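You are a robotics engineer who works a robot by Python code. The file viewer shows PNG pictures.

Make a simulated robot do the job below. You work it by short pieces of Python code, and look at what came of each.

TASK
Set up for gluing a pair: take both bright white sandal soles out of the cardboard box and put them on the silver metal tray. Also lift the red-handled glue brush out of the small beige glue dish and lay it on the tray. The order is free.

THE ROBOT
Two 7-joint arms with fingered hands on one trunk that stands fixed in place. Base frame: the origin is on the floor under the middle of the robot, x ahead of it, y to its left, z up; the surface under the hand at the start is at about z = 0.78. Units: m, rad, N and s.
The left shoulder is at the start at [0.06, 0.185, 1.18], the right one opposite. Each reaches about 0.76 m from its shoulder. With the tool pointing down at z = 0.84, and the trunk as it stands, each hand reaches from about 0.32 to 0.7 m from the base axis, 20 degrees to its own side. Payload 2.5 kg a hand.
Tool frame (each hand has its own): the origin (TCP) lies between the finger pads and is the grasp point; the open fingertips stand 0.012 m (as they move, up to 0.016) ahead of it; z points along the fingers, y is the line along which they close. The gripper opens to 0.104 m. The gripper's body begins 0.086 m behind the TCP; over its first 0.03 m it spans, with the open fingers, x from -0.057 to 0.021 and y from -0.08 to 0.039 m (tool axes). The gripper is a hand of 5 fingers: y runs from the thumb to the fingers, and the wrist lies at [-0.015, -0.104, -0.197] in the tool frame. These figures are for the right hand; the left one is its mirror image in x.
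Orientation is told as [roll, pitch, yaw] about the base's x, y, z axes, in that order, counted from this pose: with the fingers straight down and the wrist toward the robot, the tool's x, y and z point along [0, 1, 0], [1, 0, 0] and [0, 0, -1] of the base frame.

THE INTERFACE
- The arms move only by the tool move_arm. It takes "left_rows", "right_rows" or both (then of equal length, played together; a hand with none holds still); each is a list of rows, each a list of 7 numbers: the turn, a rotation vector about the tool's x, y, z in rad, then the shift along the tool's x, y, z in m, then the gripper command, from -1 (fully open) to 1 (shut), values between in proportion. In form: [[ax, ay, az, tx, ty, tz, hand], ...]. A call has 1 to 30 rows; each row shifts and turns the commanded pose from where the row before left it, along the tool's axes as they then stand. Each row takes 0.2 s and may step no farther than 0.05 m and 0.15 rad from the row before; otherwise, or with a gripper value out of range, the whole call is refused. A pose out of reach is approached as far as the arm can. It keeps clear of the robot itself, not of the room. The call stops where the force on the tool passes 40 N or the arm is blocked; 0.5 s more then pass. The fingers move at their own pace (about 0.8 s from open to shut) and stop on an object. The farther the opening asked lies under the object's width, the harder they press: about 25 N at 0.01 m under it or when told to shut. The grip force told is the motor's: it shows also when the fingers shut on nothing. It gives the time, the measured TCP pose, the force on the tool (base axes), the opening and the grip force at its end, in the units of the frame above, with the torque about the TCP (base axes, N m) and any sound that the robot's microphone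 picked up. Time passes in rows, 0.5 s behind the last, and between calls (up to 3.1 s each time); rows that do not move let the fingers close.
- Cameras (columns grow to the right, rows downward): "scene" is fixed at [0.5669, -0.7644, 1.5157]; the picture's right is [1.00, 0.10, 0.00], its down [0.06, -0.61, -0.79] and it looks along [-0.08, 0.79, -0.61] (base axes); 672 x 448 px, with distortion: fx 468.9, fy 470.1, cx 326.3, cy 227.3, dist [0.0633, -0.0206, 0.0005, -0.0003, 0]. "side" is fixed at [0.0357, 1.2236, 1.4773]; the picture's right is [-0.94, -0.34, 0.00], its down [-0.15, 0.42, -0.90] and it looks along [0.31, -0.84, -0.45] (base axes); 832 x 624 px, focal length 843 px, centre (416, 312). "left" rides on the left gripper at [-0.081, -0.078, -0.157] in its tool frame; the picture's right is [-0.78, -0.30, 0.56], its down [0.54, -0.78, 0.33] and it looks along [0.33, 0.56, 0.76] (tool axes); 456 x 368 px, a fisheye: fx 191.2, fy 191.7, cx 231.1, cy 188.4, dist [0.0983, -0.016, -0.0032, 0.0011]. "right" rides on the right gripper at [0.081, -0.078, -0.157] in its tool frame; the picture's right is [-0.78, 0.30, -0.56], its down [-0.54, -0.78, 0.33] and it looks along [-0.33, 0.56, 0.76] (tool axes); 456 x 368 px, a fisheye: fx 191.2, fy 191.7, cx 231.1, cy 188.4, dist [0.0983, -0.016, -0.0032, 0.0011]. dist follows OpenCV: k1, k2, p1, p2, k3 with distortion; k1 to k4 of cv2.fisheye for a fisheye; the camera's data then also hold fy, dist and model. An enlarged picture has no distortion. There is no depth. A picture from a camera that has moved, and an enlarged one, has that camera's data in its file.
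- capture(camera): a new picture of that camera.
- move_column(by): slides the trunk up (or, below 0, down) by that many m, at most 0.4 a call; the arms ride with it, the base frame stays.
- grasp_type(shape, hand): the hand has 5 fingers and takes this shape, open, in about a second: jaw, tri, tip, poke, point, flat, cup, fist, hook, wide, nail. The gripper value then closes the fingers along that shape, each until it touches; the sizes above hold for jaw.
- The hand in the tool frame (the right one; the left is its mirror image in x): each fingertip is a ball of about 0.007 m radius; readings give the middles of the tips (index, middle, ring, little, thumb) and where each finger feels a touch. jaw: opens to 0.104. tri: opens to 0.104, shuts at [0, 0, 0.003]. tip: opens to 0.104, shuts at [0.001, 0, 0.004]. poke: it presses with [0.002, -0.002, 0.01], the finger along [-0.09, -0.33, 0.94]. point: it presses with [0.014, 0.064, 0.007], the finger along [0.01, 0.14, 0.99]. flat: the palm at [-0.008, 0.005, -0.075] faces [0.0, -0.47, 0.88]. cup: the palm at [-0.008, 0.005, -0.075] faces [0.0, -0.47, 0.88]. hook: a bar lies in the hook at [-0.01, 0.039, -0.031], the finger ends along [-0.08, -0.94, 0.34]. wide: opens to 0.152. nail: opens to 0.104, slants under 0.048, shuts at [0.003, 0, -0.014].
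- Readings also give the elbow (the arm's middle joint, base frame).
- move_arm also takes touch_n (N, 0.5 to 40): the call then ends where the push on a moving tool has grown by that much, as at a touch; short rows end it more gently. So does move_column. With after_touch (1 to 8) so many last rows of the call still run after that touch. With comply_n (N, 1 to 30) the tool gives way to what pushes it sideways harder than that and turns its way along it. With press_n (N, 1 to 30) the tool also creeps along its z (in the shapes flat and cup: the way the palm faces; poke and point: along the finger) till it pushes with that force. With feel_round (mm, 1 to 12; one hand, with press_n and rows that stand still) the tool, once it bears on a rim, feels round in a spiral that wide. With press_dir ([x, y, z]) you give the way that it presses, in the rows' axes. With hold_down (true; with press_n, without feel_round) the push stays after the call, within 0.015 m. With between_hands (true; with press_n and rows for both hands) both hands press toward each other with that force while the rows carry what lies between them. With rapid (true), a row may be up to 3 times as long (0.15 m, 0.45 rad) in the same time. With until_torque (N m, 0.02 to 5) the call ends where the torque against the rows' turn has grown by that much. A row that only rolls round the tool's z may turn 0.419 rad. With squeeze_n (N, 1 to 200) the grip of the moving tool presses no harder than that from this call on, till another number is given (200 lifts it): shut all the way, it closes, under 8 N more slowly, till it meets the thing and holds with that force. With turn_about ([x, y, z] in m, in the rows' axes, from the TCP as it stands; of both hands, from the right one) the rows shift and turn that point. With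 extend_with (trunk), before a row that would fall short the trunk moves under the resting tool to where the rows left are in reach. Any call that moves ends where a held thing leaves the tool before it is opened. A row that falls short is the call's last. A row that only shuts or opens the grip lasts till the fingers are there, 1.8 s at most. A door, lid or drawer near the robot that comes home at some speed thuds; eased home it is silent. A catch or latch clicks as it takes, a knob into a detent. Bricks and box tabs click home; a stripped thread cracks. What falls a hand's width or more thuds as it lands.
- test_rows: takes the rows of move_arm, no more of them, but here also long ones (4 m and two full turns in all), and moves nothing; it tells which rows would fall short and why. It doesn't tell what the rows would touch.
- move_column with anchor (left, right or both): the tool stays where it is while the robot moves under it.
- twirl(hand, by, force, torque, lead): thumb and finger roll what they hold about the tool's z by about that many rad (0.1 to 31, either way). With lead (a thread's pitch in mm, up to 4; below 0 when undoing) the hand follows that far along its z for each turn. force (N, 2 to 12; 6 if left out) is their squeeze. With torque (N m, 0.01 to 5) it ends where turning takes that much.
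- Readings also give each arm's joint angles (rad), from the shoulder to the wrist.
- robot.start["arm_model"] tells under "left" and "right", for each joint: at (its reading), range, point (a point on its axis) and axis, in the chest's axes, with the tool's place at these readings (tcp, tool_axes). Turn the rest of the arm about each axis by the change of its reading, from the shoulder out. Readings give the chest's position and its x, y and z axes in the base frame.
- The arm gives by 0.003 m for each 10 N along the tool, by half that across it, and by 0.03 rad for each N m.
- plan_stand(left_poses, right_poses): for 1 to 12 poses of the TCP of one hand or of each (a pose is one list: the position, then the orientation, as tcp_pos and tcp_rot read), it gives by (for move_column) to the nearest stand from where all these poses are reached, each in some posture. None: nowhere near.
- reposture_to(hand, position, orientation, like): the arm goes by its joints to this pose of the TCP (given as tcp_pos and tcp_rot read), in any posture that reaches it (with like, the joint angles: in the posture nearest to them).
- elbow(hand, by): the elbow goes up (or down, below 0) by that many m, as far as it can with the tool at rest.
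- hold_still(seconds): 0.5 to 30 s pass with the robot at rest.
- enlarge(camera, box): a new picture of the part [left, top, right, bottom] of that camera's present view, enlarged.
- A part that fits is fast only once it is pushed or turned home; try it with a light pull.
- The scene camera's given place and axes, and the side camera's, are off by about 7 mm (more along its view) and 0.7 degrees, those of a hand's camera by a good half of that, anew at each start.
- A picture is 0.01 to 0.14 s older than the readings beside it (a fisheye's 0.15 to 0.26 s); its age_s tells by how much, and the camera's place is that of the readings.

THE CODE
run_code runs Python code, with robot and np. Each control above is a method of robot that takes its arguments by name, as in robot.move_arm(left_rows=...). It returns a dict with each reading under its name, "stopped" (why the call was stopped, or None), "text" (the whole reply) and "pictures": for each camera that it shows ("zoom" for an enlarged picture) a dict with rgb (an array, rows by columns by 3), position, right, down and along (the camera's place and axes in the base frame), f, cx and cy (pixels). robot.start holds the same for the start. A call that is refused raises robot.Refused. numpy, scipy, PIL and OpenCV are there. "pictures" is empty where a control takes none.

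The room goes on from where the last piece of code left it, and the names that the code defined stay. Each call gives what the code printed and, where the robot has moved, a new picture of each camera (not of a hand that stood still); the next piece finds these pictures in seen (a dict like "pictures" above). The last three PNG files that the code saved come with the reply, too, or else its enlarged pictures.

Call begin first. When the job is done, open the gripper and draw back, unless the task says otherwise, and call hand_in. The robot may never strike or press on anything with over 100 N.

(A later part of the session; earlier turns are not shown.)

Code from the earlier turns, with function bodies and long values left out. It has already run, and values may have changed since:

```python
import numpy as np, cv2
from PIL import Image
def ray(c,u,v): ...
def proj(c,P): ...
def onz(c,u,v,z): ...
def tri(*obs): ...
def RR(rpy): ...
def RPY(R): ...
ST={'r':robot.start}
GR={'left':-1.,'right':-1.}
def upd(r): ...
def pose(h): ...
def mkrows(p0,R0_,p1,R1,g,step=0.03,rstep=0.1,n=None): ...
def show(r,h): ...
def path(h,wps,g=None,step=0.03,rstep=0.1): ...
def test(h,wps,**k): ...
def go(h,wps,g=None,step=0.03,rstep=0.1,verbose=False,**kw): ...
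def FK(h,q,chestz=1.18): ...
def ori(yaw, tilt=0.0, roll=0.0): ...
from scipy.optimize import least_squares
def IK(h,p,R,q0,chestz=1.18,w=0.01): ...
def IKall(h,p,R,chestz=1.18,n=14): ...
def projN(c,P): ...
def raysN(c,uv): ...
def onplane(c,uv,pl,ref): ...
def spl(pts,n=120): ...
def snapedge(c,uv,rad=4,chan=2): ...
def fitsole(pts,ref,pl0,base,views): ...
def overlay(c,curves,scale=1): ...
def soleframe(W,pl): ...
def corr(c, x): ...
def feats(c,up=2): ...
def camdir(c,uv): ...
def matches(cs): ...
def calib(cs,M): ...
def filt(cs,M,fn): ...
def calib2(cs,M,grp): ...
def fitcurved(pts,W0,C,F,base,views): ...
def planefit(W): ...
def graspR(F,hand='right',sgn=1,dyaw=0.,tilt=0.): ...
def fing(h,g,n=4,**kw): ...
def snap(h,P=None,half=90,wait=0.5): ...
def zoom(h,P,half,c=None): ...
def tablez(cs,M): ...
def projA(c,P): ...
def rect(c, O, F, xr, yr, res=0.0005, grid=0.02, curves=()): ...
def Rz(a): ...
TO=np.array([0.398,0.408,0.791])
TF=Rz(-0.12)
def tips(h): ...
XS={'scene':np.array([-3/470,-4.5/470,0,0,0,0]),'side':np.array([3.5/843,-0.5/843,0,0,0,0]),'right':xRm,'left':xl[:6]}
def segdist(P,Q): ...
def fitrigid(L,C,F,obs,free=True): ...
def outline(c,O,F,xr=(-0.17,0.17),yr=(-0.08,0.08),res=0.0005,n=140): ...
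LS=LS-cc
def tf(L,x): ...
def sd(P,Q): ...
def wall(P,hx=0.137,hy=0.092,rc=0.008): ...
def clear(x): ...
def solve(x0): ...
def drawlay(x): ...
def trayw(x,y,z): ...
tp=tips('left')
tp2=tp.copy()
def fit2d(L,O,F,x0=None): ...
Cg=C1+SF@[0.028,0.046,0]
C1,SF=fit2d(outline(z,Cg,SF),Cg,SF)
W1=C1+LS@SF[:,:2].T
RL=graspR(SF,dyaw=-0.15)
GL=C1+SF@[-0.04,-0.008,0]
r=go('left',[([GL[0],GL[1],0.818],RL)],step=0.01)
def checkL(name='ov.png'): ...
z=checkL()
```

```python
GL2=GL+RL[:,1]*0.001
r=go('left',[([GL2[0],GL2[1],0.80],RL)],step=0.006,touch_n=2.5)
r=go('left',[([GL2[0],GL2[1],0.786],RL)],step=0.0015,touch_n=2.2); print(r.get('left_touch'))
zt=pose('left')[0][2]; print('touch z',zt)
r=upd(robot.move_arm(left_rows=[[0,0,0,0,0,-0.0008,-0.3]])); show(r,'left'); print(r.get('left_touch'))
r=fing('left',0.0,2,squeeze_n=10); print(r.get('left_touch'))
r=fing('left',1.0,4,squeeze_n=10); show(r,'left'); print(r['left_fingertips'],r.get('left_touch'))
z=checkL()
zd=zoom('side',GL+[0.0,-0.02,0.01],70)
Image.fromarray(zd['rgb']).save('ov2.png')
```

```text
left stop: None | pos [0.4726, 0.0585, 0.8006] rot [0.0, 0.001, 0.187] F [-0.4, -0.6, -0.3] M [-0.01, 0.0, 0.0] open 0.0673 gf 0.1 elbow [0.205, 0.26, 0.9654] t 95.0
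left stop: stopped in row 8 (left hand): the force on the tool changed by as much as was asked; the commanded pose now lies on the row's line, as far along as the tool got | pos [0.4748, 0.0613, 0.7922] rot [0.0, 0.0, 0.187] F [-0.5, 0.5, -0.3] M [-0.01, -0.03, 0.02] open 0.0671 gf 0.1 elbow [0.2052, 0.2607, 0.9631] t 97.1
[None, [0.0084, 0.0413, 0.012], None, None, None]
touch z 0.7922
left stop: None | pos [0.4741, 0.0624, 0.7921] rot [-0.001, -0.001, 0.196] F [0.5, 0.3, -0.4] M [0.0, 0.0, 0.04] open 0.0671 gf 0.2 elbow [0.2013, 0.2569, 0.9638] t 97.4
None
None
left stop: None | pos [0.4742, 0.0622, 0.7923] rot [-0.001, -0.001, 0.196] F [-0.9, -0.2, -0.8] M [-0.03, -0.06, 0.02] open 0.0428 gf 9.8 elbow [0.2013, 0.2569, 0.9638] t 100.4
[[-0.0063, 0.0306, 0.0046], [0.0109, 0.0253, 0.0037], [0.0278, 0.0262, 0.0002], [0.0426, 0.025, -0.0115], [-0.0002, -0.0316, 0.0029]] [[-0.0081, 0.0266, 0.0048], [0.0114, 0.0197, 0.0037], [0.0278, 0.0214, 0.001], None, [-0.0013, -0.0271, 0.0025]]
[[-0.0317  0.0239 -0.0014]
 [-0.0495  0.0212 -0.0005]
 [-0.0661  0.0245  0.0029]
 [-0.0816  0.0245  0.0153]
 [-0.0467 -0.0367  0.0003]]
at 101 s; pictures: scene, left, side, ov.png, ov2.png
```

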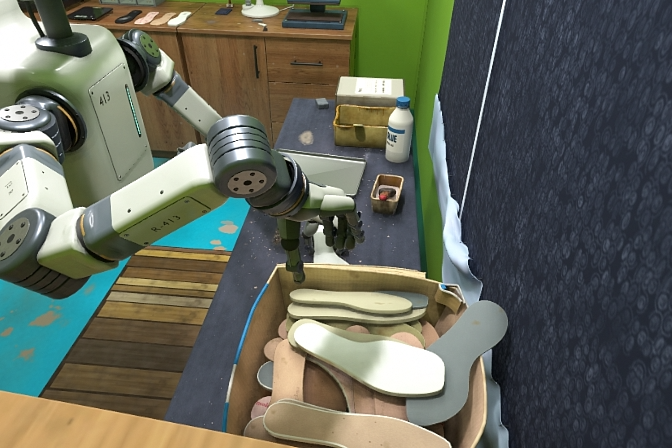

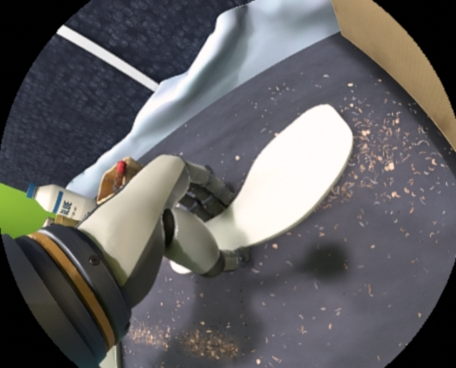

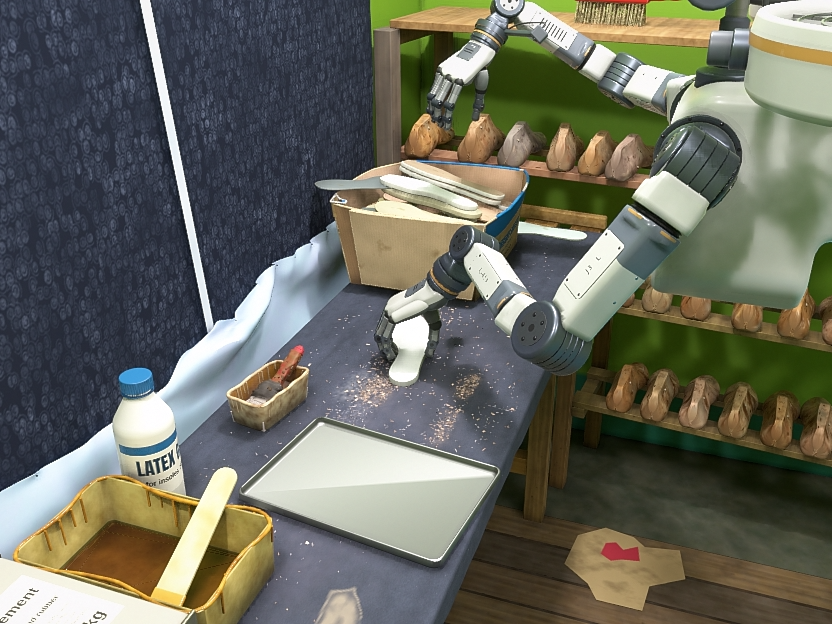

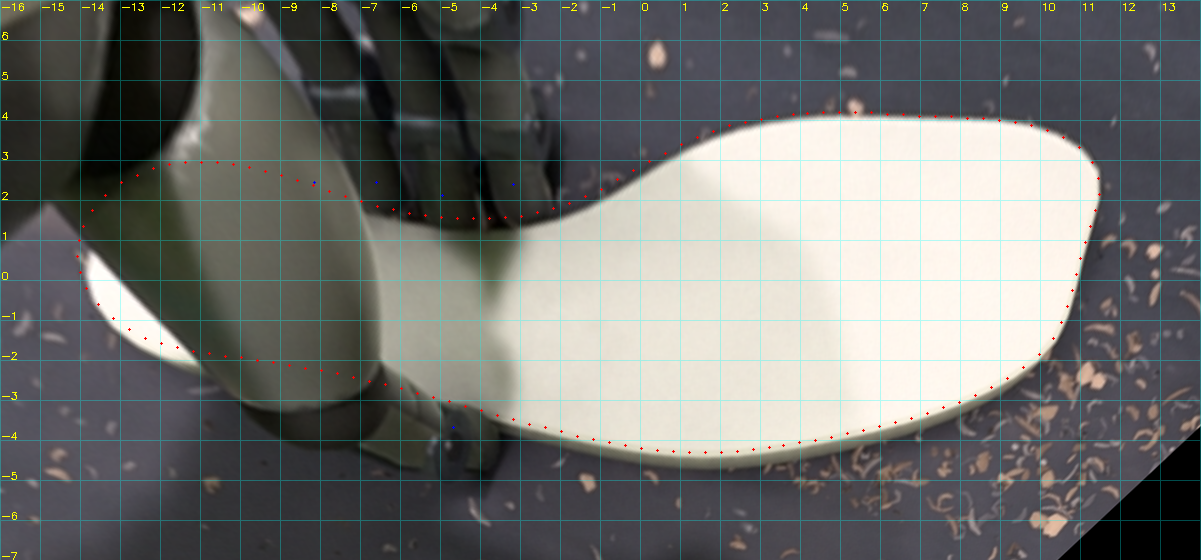

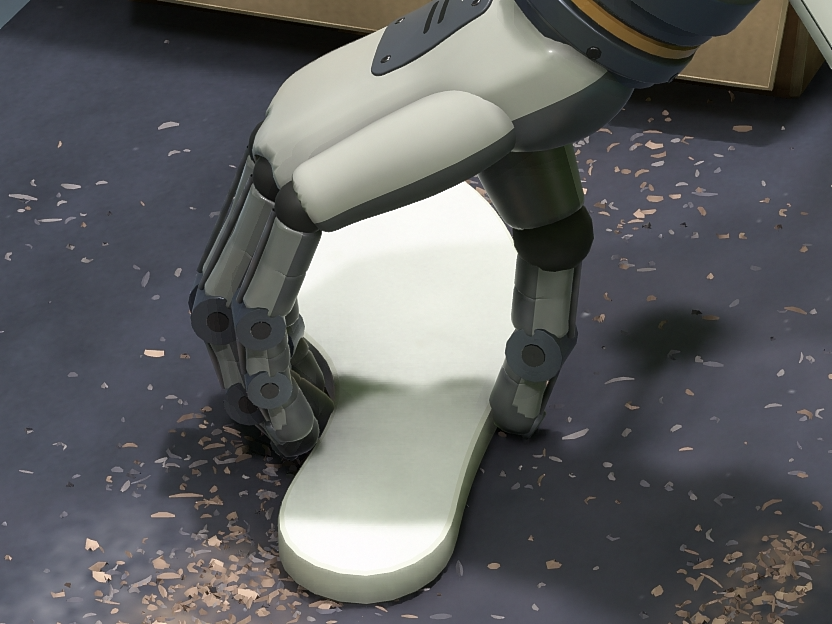

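```python
def visible_fit(z,C,F,smin=-0.02):
    L=outline(z,C,F,n=300); keep=L[:,0]>smin
    s=least_squares(lambda x:segdist(L[keep],tf(LS,x))/0.0007,np.zeros(3),loss='cauchy',x_scale=0.01); print('vis fit',s.x,np.median(abs(s.fun))*0.7)
    return C+F[:,:2]@s.x[:2],F@Rz(s.x[2])
Cn,Fn=visible_fit(z,C1,SF)
p,R=pose('left'); relC=R.T@(Cn-p); relF=R.T@Fn; print(relC,relF)
r=go('left',[(p+[0,0,0.03],None)],step=0.004); print(r['left_fingertips'],r.get('left_touch'))
r=go('left',[(p+[0,0,0.075],None)],step=0.01); print(r['left_fingertips'],r.get('left_touch'))
def inhand(name='ov.png'):
    p,R=pose('left'); C=p+R@relC; F=R@relF
    c,z=snap('left',C,125); z=corr(z,XS['left']); p,R=pose('left'); C=p+R@relC; F=R@relF
    Image.fromarray(rect(z,C,F,(-0.16,0.14),(-0.07,0.07),res=0.00025,grid=0.01,curves=[(C+LS@F[:,:2].T,(255,0,0))])).save(name)
    return c,z,C,F
c,z,C,F=inhand()
```

```text
vis fit [ 0.0004 -0.0014  0.0107] 0.2363872601173007
[-0.0418  0.0101  0.0032] [[-0.988   0.1547 -0.001 ]
 [ 0.1547  0.988  -0.001 ]
 [ 0.0008 -0.0011 -1.    ]]
left stop: None | pos [0.4733, 0.0615, 0.8212] rot [-0.001, 0.001, 0.196] F [0.7, 0.0, -1.2] M [0.01, 0.02, 0.01] open 0.042 gf 9.2 elbow [0.212, 0.2569, 0.9656] t 102.8
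[[-0.0063, 0.0306, 0.0046], [0.0109, 0.0253, 0.0037], [0.0278, 0.0262, 0.0002], [0.0431, 0.0239, -0.0122], [-0.0002, -0.0316, 0.0029]] [[-0.0078, 0.0257, 0.0042], [0.0115, 0.0191, 0.0041], [0.0281, 0.0207, 0.001], None, [0.0003, -0.0282, 0.0033]]
left stop: None | pos [0.4759, 0.0617, 0.8681] rot [-0.001, 0.001, 0.196] F [-0.5, 0.7, -0.3] M [0.01, 0.02, 0.0] open 0.042 gf 9.6 elbow [0.2288, 0.2537, 0.977] t 104.3
[[-0.0063, 0.0306, 0.0046], [0.0109, 0.0253, 0.0037], [0.0278, 0.0262, 0.0002], [0.0431, 0.0239, -0.0122], [-0.0002, -0.0316, 0.0029]] [[-0.0079, 0.0257, 0.0042], [0.0105, 0.0192, 0.0039], [0.028, 0.0207, 0.0017], None, [-0.0004, -0.0265, 0.0035]]
at 105 s; pictures: scene, left, side, ov.png
```

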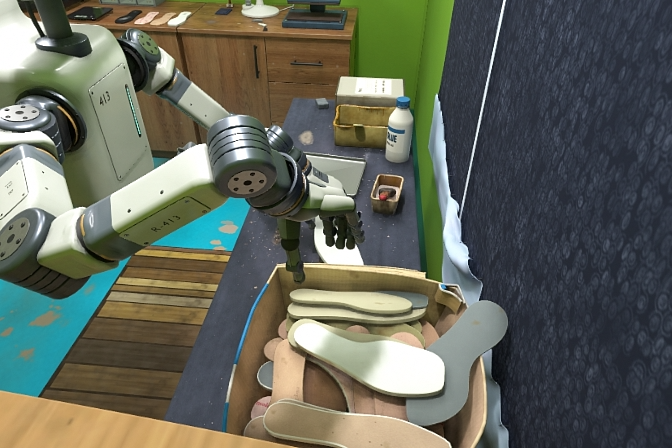

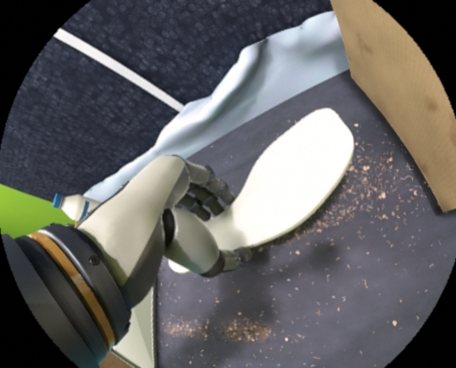

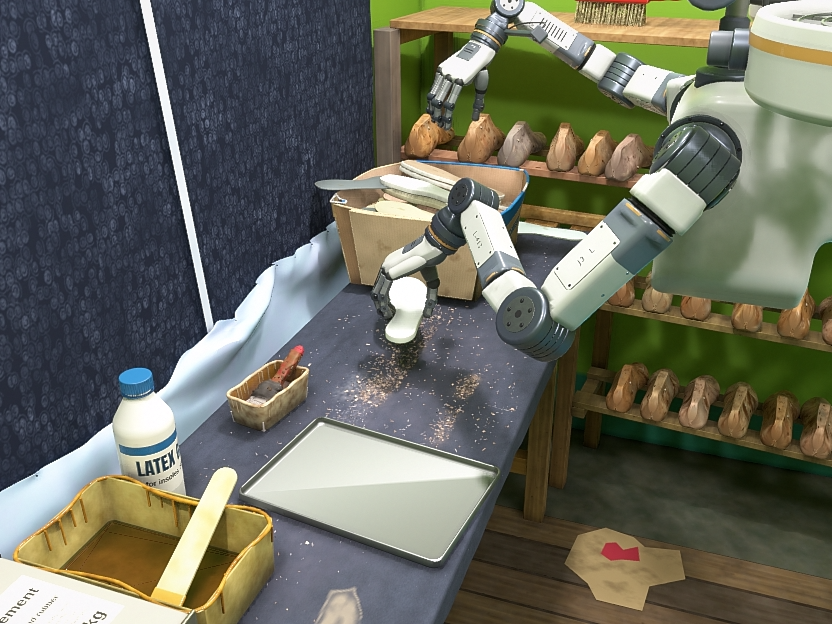

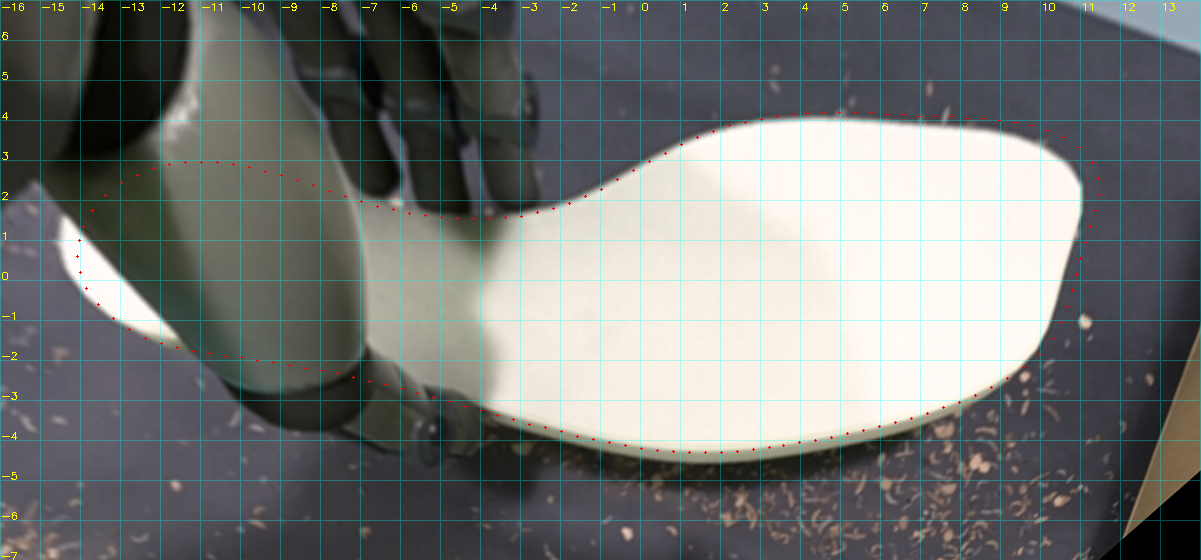

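```python
def place_pose(x,y,a,ztop):
    F=TF@Rz(a); R=F@relF.T; return trayw(x,y,ztop)-R@relC,R
r=upd(robot.elbow(hand='left',by=0.08)); show(r,'left'); print(r['left_joint angles'])
pt,Rt=place_pose(0.012,-0.028,0.08,0.875); print(pt,RPY(Rt))
wp=[([0.42,0.19,0.885],ori(0.7)),(pt,Rt)]
t=test('left',wp+[(pt-[0,0,0.085],Rt)]); print(t)
if 'every row' in t:
    r=go('left',wp,step=0.02,rstep=0.07); print(r['left_joint angles'],r.get('left_touch'))
    c,z,C,F=inhand()
```

```text
left stop: None | pos [0.4769, 0.0621, 0.8676] rot [-0.001, -0.001, 0.196] F [-0.8, 0.6, -0.4] M [0.01, -0.01, 0.01] open 0.0418 gf 9.9 elbow [0.2738, 0.2974, 1.0539] t 105.9
[1.018, 0.501, -1.333, 1.827, 0.454, -1.553, 1.428]
[0.3636 0.3769 0.8782] [-0.001   0.001   1.3755]
every row is in reach
left fingertips at the last pose, as now bent (base frame): [[0.375, 0.407, 0.79], [0.357, 0.404, 0.79], [0.34, 0.409, 0.794], [0.325, 0.41, 0.806], [0.356, 0.346, 0.791]]
left stop: None | pos [0.3632, 0.3778, 0.8804] rot [0.004, 0.001, 1.372] F [0.7, 0.7, 0.1] M [0.01, 0.04, 0.0] open 0.0418 gf 9.8 elbow [0.1231, 0.4427, 1.1174] t 110.1
[0.7, 1.29, -1.0, 2.087, 0.695, -1.784, 2.101] [[-0.0079, 0.026, 0.0044], [0.0108, 0.0199, 0.004], [0.0272, 0.0208, 0.0008], None, [-0.0002, -0.027, 0.003]]
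at 111 s; pictures: scene, left, side, ov.png
```

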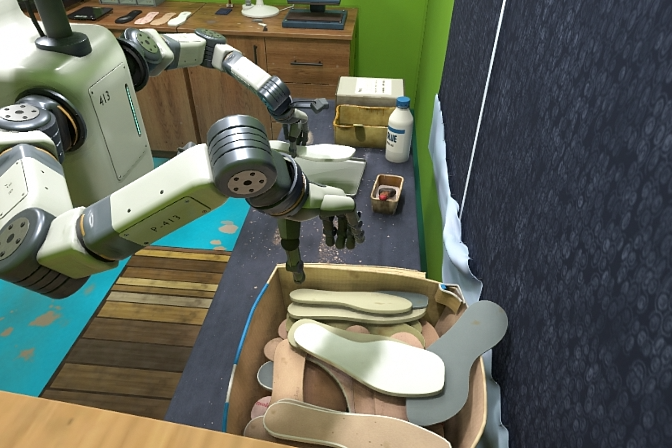

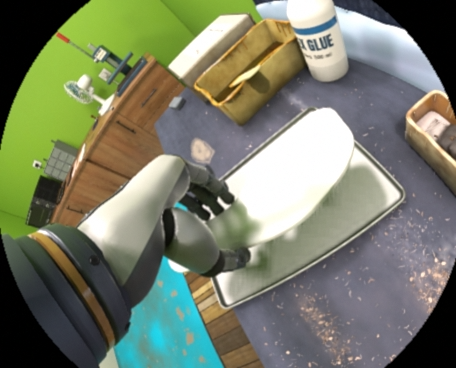

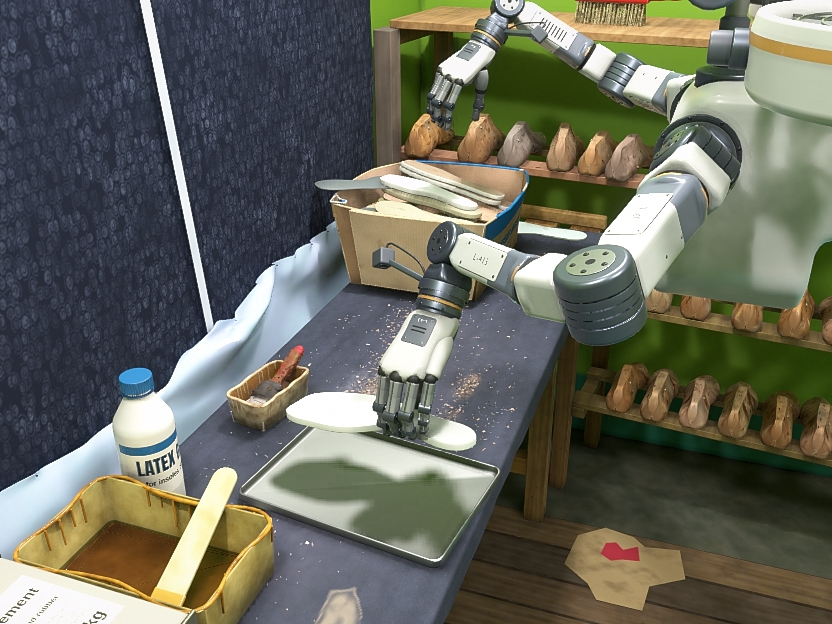

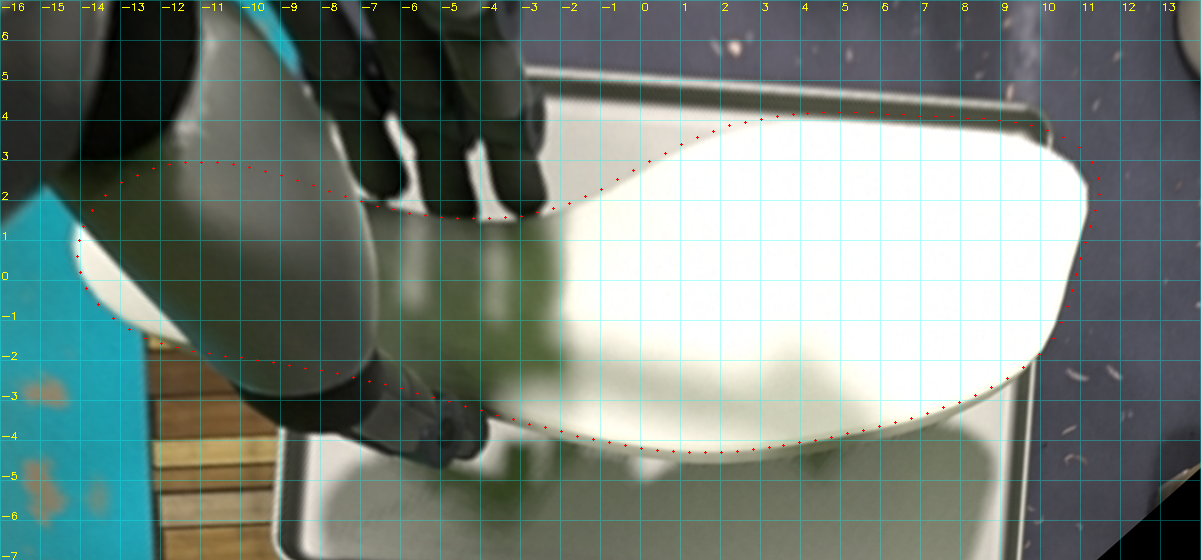

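```python
pt,Rt=place_pose(0.012,-0.028,0.08,0.817)
r=go('left',[(pt,Rt)],step=0.012)
c=corr(snap('left'),XS['left'])
def traycurve(hx=0.145,hy=0.10,z=0.791):
    P=[(x,s*hy) for s in(-1,1) for x in np.arange(-hx,hx,0.005)]+[(s*hx,y) for s in(-1,1) for y in np.arange(-hy,hy,0.005)]
    return np.array([trayw(x,y,z) for x,y in P])
def trayview(name='ov.png',extra=()):
    c0=snap('left'); z=corr(zoom('left',TO,130,c0),XS['left'])
    Image.fromarray(rect(z,TO,TF,(-0.17,0.17),(-0.12,0.12),res=0.0003,grid=0.01,curves=[(traycurve(),(255,0,0))]+list(extra))).save(name); return z
p,R=pose('left'); Wn=p+R@relC+LS@(R@relF)[:,:2].T
z=trayview(extra=[(Wn,(0,0,255)),(tips('left'),(0,160,0))])
print((tips('left')-TO)@TF, ((Wn-TO)@TF).min(0),((Wn-TO)@TF).max(0))
zd=zoom('side',TO+[0,0,0.02],150); Image.fromarray(zd['rgb']).save('ov2.png')
```

```text
left stop: None | pos [0.3628, 0.3779, 0.8174] rot [-0.007, -0.001, 1.372] F [-1.3, -1.0, 0.5] M [0.01, 0.0, 0.01] open 0.0418 gf 9.9 elbow [0.1326, 0.4324, 1.0943] t 112.2
[[-0.0229 -0.0037  0.0222]
 [-0.0404 -0.0076  0.0229]
 [-0.0568 -0.0049  0.0267]
 [-0.0728 -0.0065  0.0386]
 [-0.0339 -0.0652  0.0238]] [-0.1298 -0.0692  0.0229] [0.1237 0.0198 0.0245]
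at 113 s; pictures: scene, left, side, ov.png, ov2.png
```

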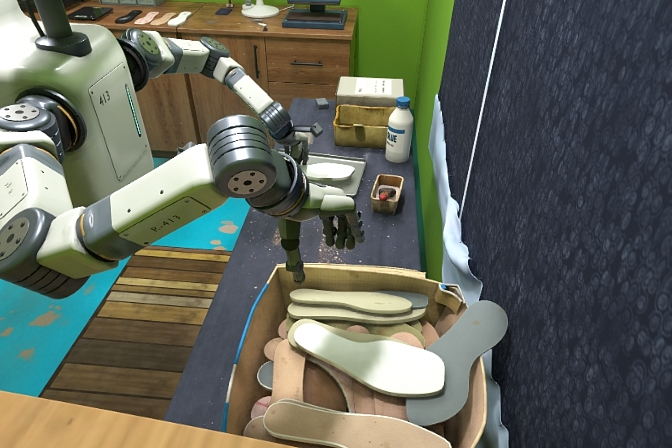

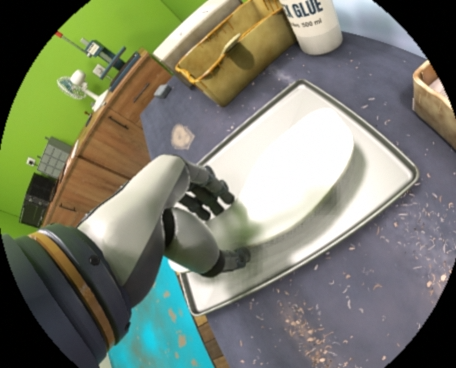

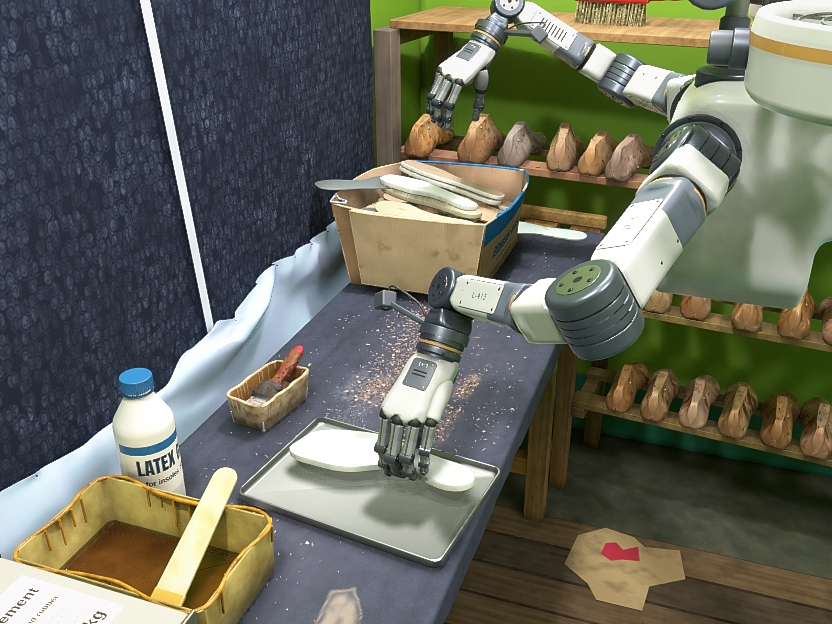

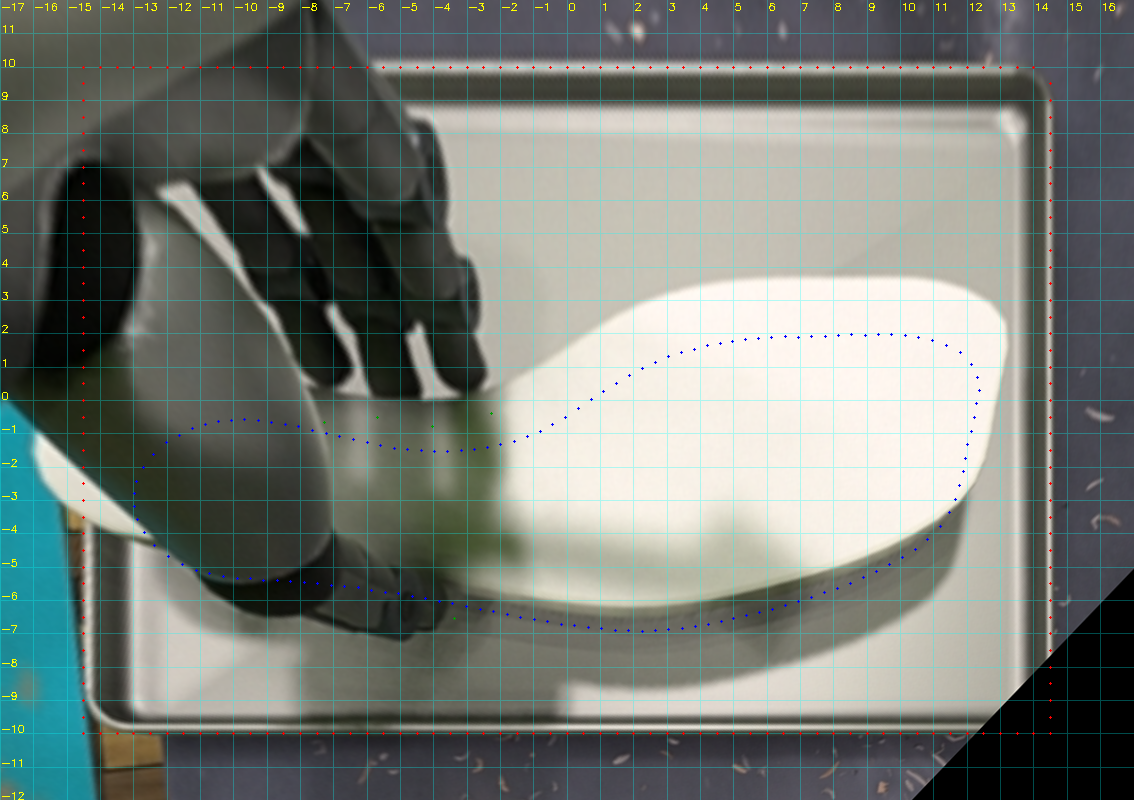

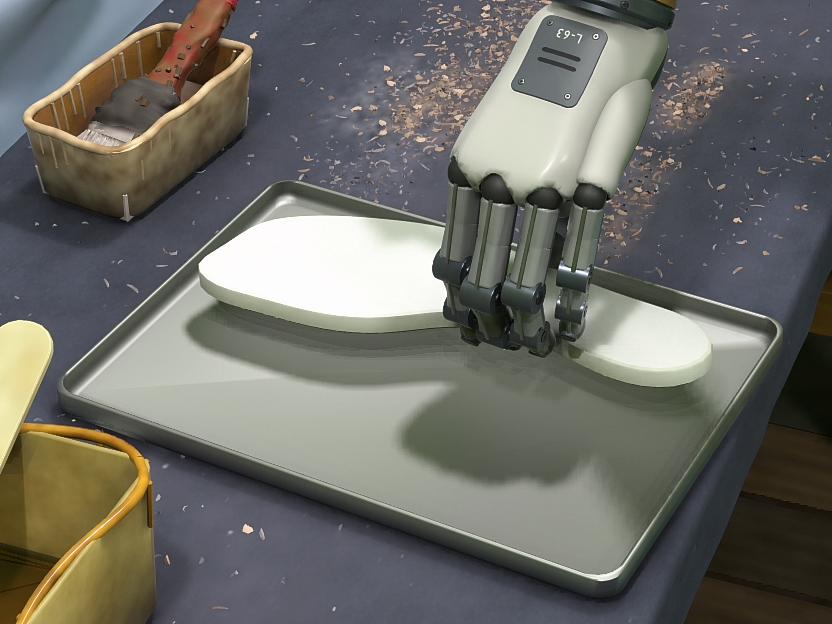

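```python
pt,Rt=place_pose(0.018,-0.040,0.11,0.812)
r=go('left',[(pt,Rt)],step=0.005)
print((tips('left')-TO)@TF)
r=go('left',[([pt[0],pt[1],0.803],Rt)],step=0.003,touch_n=2.2)
if not r['stopped']: r=go('left',[([pt[0],pt[1],0.789],Rt)],step=0.0015,touch_n=2.2)
print(r.get('left_touch')); print((tips('left')-TO)@TF)
p,R=pose('left'); Wn=p+R@relC+LS@(R@relF)[:,:2].T
z=trayview(extra=[(Wn,(0,0,255)),(tips('left'),(0,160,0))])
zd=zoom('side',TO+[0,0,0.02],150); Image.fromarray(zd['rgb']).save('ov2.png')
```

```text
left stop: None | pos [0.3688, 0.362, 0.8166] rot [-0.002, -0.003, 1.405] F [-0.1, 0.5, -0.4] M [-0.04, 0.01, -0.01] open 0.0418 gf 9.7 elbow [0.1469, 0.4218, 1.082] t 114.4
[[-0.0158 -0.0189  0.0211]
 [-0.0332 -0.0234  0.022 ]
 [-0.0496 -0.0211  0.0258]
 [-0.0655 -0.0234  0.0378]
 [-0.0247 -0.0807  0.0226]]
left stop: None | pos [0.3687, 0.3619, 0.8016] rot [-0.002, 0.007, 1.404] F [-0.2, 0.1, -0.1] M [0.02, 0.03, -0.02] open 0.0418 gf 9.5 elbow [0.1468, 0.4231, 1.0793] t 115.8
left stop: stopped in row 7 (left hand): the force on the tool changed by as much as was asked; the commanded pose now lies on the row's line, as far along as the tool got | pos [0.3675, 0.3631, 0.7966] rot [0.002, -0.001, 1.406] F [0.4, -0.6, 0.2] M [0.03, 0.01, 0.0] open 0.0424 gf 10.0 elbow [0.1451, 0.4187, 1.0758] t 117.7
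[[-0.0072, 0.026, 0.0042], [0.012, 0.0186, 0.0042], [0.0277, 0.0208, 0.0008], None, [0.0002, -0.0263, 0.0032]]
[[-0.0171 -0.0183  0.0015]
 [-0.0347 -0.0225  0.0019]
 [-0.0521 -0.0204  0.0063]
 [-0.0669 -0.0224  0.0179]
 [-0.0261 -0.0798  0.0027]]
at 118 s; pictures: scene, left, side, ov.png, ov2.png
```

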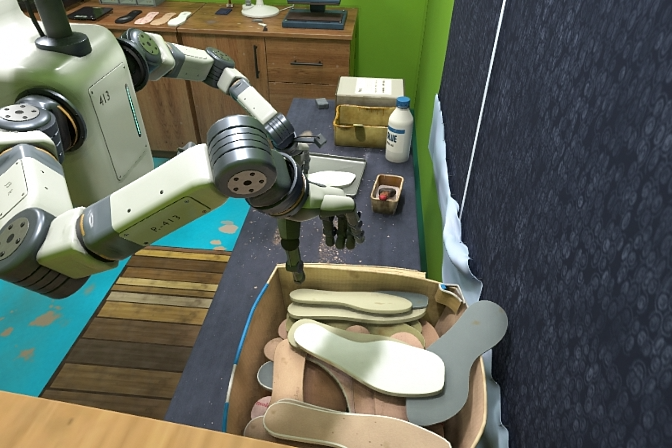

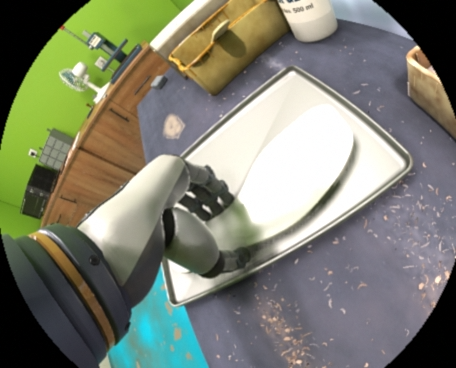

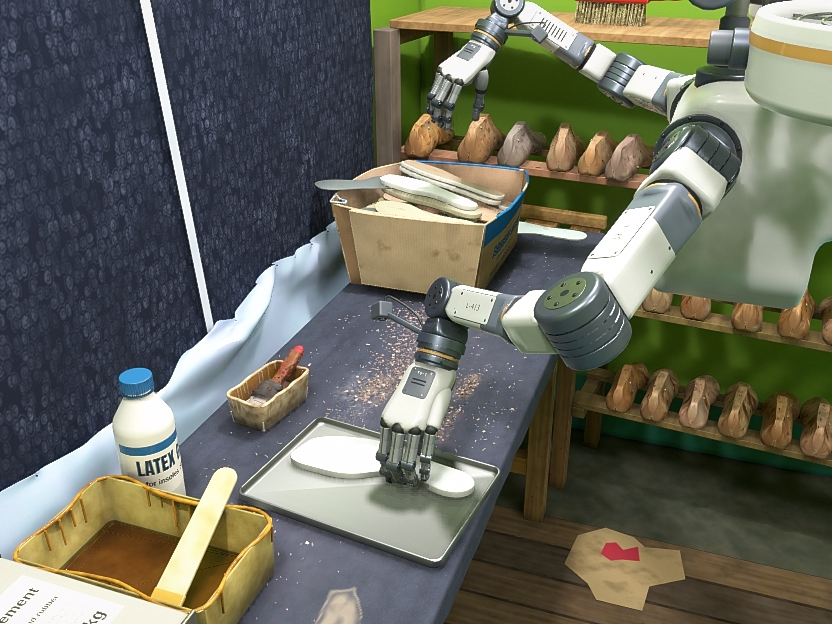

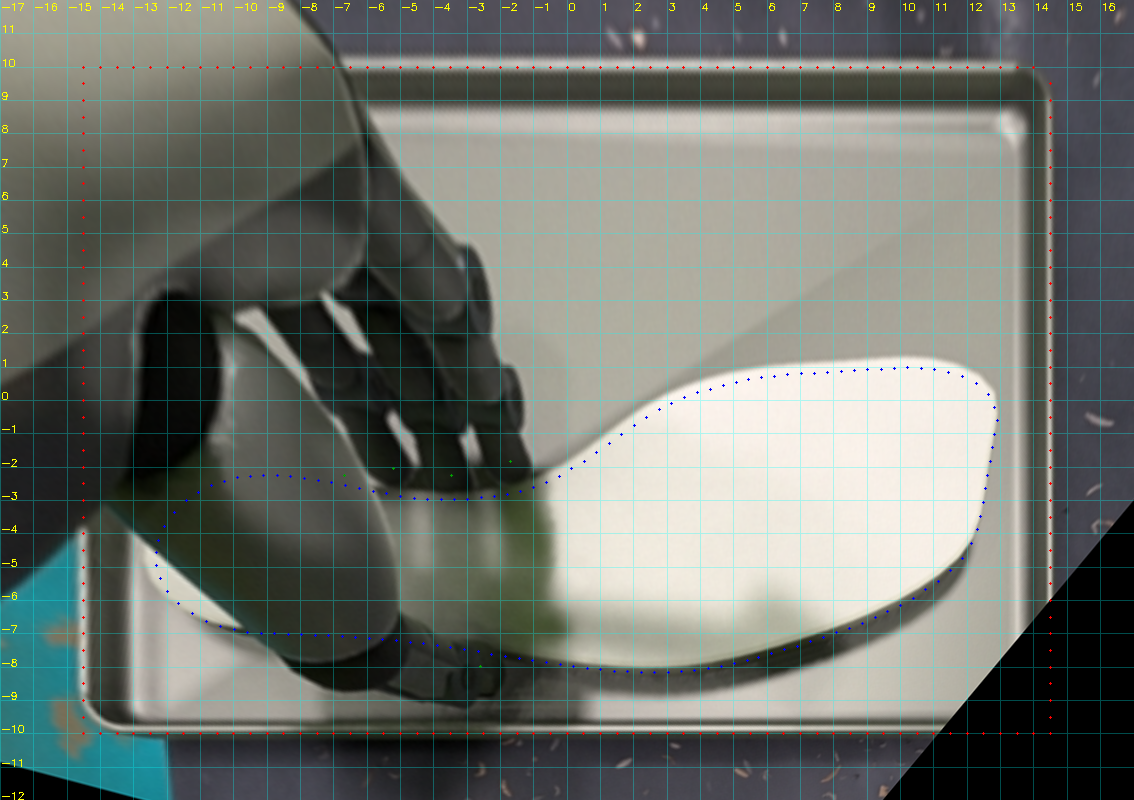

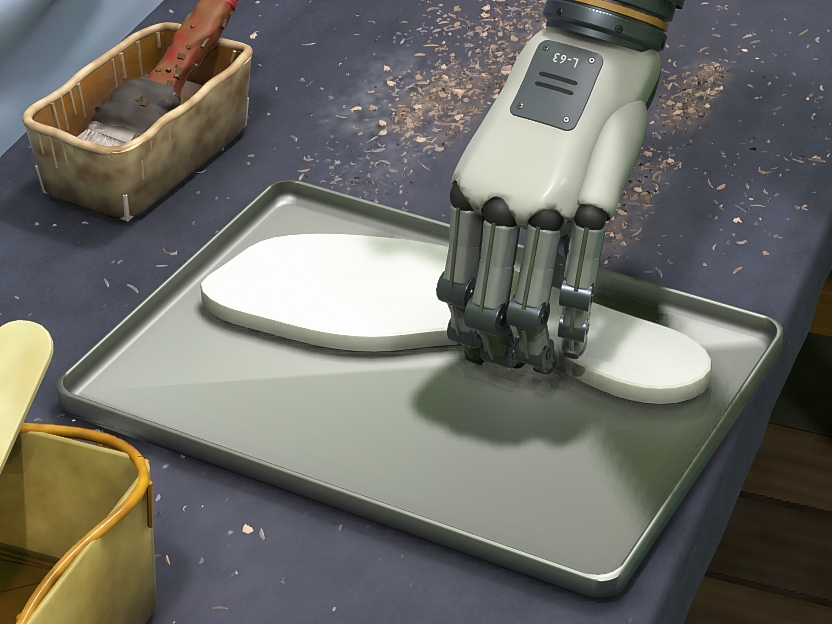

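```python
r=upd(robot.move_arm(left_rows=[[0,0,0,0,0,0,g] for g in (0.1,0.05,0.0,-0.03,-0.03)])); GR['left']=-0.03; show(r,'left'); print(r['left_fingertips'],r.get('left_touch'))
p,R=pose('left')
r=go('left',[(p+[0,0,0.02],None)],step=0.004); print(r.get('left_touch'))
r=go('left',[(p+[-0.02,0.05,0.08],None)],step=0.015)
TO2=TO+[0,0,0.002]
S1=(0.017,-0.04,0.11)
def solecurve(x,z=0.793): return np.array([trayw(a,b,z) for a,b in tf(LS,np.array(x))])
z=trayview(extra=[(solecurve(S1),(0,0,255))])
```

```text
left stop: None | pos [0.3676, 0.363, 0.7967] rot [0.002, 0.001, 1.406] F [-0.5, -0.2, 0.1] M [-0.03, -0.01, 0.02] open 0.0518 gf 0.0 elbow [0.1451, 0.4187, 1.0758] t 119.8
[[-0.0061, 0.0334, 0.0044], [0.0112, 0.0309, 0.0046], [0.028, 0.0321, 0.0002], [0.0428, 0.03, -0.0123], [0.0006, -0.037, 0.0032]] None
left stop: None | pos [0.3681, 0.3625, 0.8159] rot [0.0, 0.001, 1.406] F [-0.2, 0.7, -0.1] M [0.06, -0.03, 0.0] open 0.0534 gf 0.0 elbow [0.1416, 0.4221, 1.0818] t 121.3
None
left stop: None | pos [0.3475, 0.4138, 0.8756] rot [0.0, 0.001, 1.406] F [0.0, 0.3, 0.4] M [0.01, 0.03, 0.03] open 0.0533 gf 0.0 elbow [0.1053, 0.4507, 1.1409] t 123.0
at 123 s; pictures: scene, left, side, ov.png
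```

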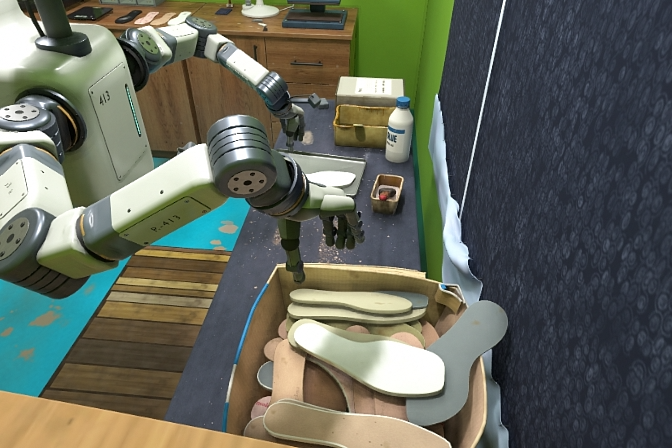

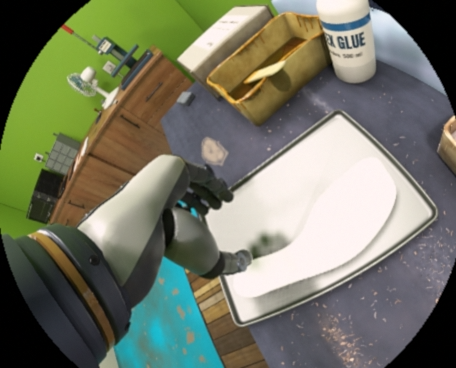

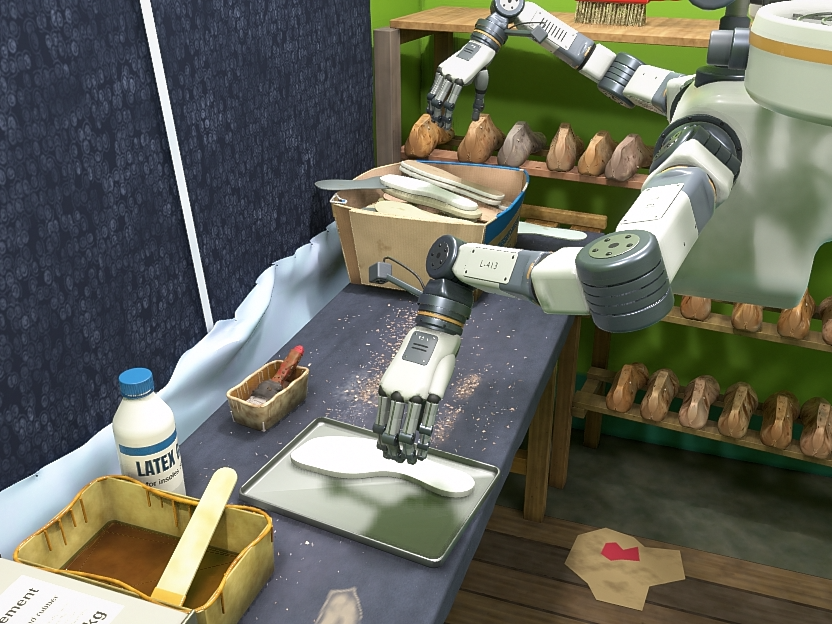

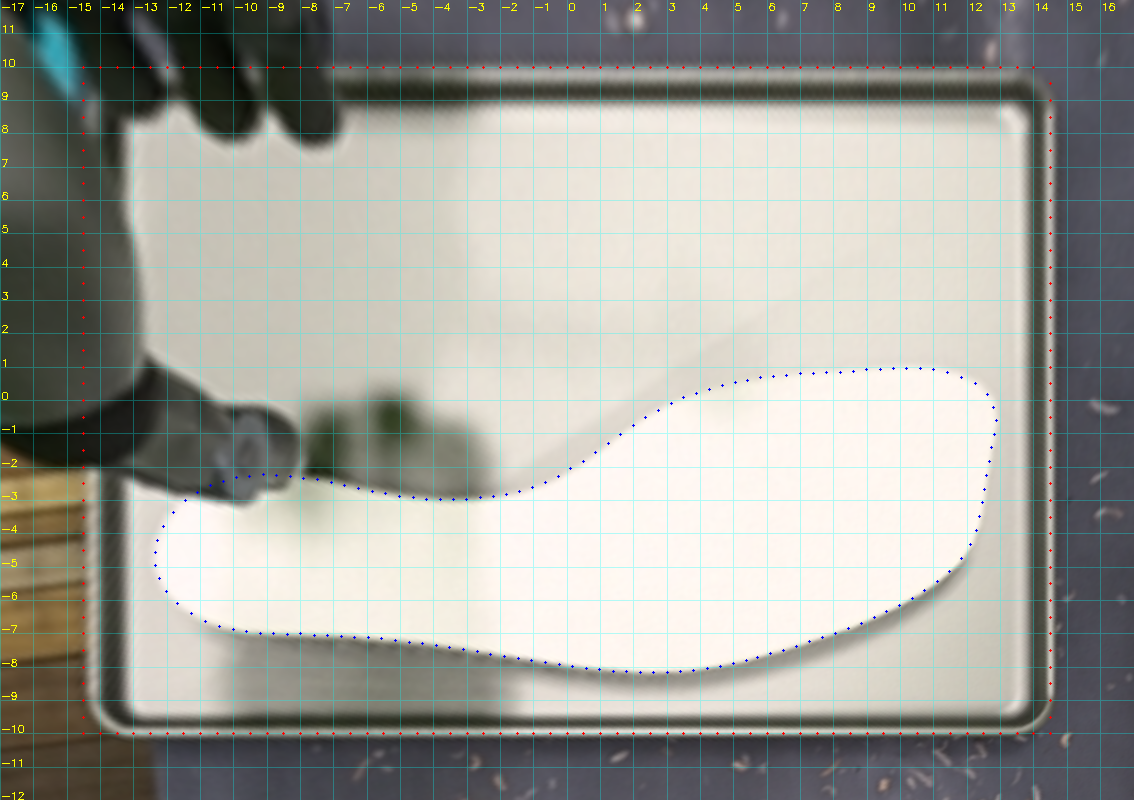

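```python
Rn=ori(1.45); th=np.array(ST['r']['left_fingertips'][4])
def thumb_at(x,y,z): 
    q=trayw(x,y,0)-Rn@th; q[2]=z; return q
r=go('left',[(thumb_at(-0.004,-0.005,0.825),Rn)],step=0.015)
r=go('left',[(thumb_at(-0.004,-0.005,0.805),Rn)],step=0.005,touch_n=2.2)
r=go('left',[(thumb_at(-0.004,-0.005,0.7975),Rn)],step=0.002,touch_n=2.2); print((tips('left')-TO)@TF,r.get('left_touch'))
r=go('left',[(thumb_at(0.001,-0.020,0.7975),Rn)],step=0.002,touch_n=2.2); print((tips('left')-TO)@TF,r.get('left_touch'))
z=trayview(extra=[(solecurve(S1),(0,0,255))])
```

```text
left stop: None | pos [0.3973, 0.4376, 0.8257] rot [0.006, 0.005, 1.452] F [0.6, 0.2, 0.0] M [0.0, -0.05, -0.03] open 0.0535 gf 0.0 elbow [0.1391, 0.4285, 1.0987] t 124.8
left stop: None | pos [0.3963, 0.4384, 0.8054] rot [-0.003, -0.001, 1.451] F [0.0, -0.4, -0.1] M [-0.01, 0.0, 0.02] open 0.0535 gf 0.1 elbow [0.1381, 0.4262, 1.0897] t 126.2
left stop: None | pos [0.3974, 0.4383, 0.7955] rot [-0.003, 0.001, 1.451] F [-0.5, -0.4, 0.5] M [0.0, 0.01, 0.0] open 0.0535 gf 0.0 elbow [0.1424, 0.4245, 1.0841] t 127.5
[[ 0.0019  0.0634  0.0001]
 [-0.0156  0.0632  0.0005]
 [-0.033   0.064   0.0049]
 [-0.0472  0.066   0.0163]
 [-0.0038 -0.0049  0.0015]] None
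left stop: None | pos [0.4007, 0.4224, 0.8001] rot [0.005, -0.004, 1.452] F [-0.5, -0.9, -0.1] M [-0.01, 0.02, -0.04] open 0.0529 gf 0.1 elbow [0.1482, 0.421, 1.0807] t 129.6
[[ 0.007   0.048   0.0048]
 [-0.0105  0.0478  0.0054]
 [-0.0279  0.0486  0.0099]
 [-0.0419  0.0505  0.0215]
 [ 0.0007 -0.0189  0.006 ]] None
at 130 s; pictures: scene, left, side, ov.png
```

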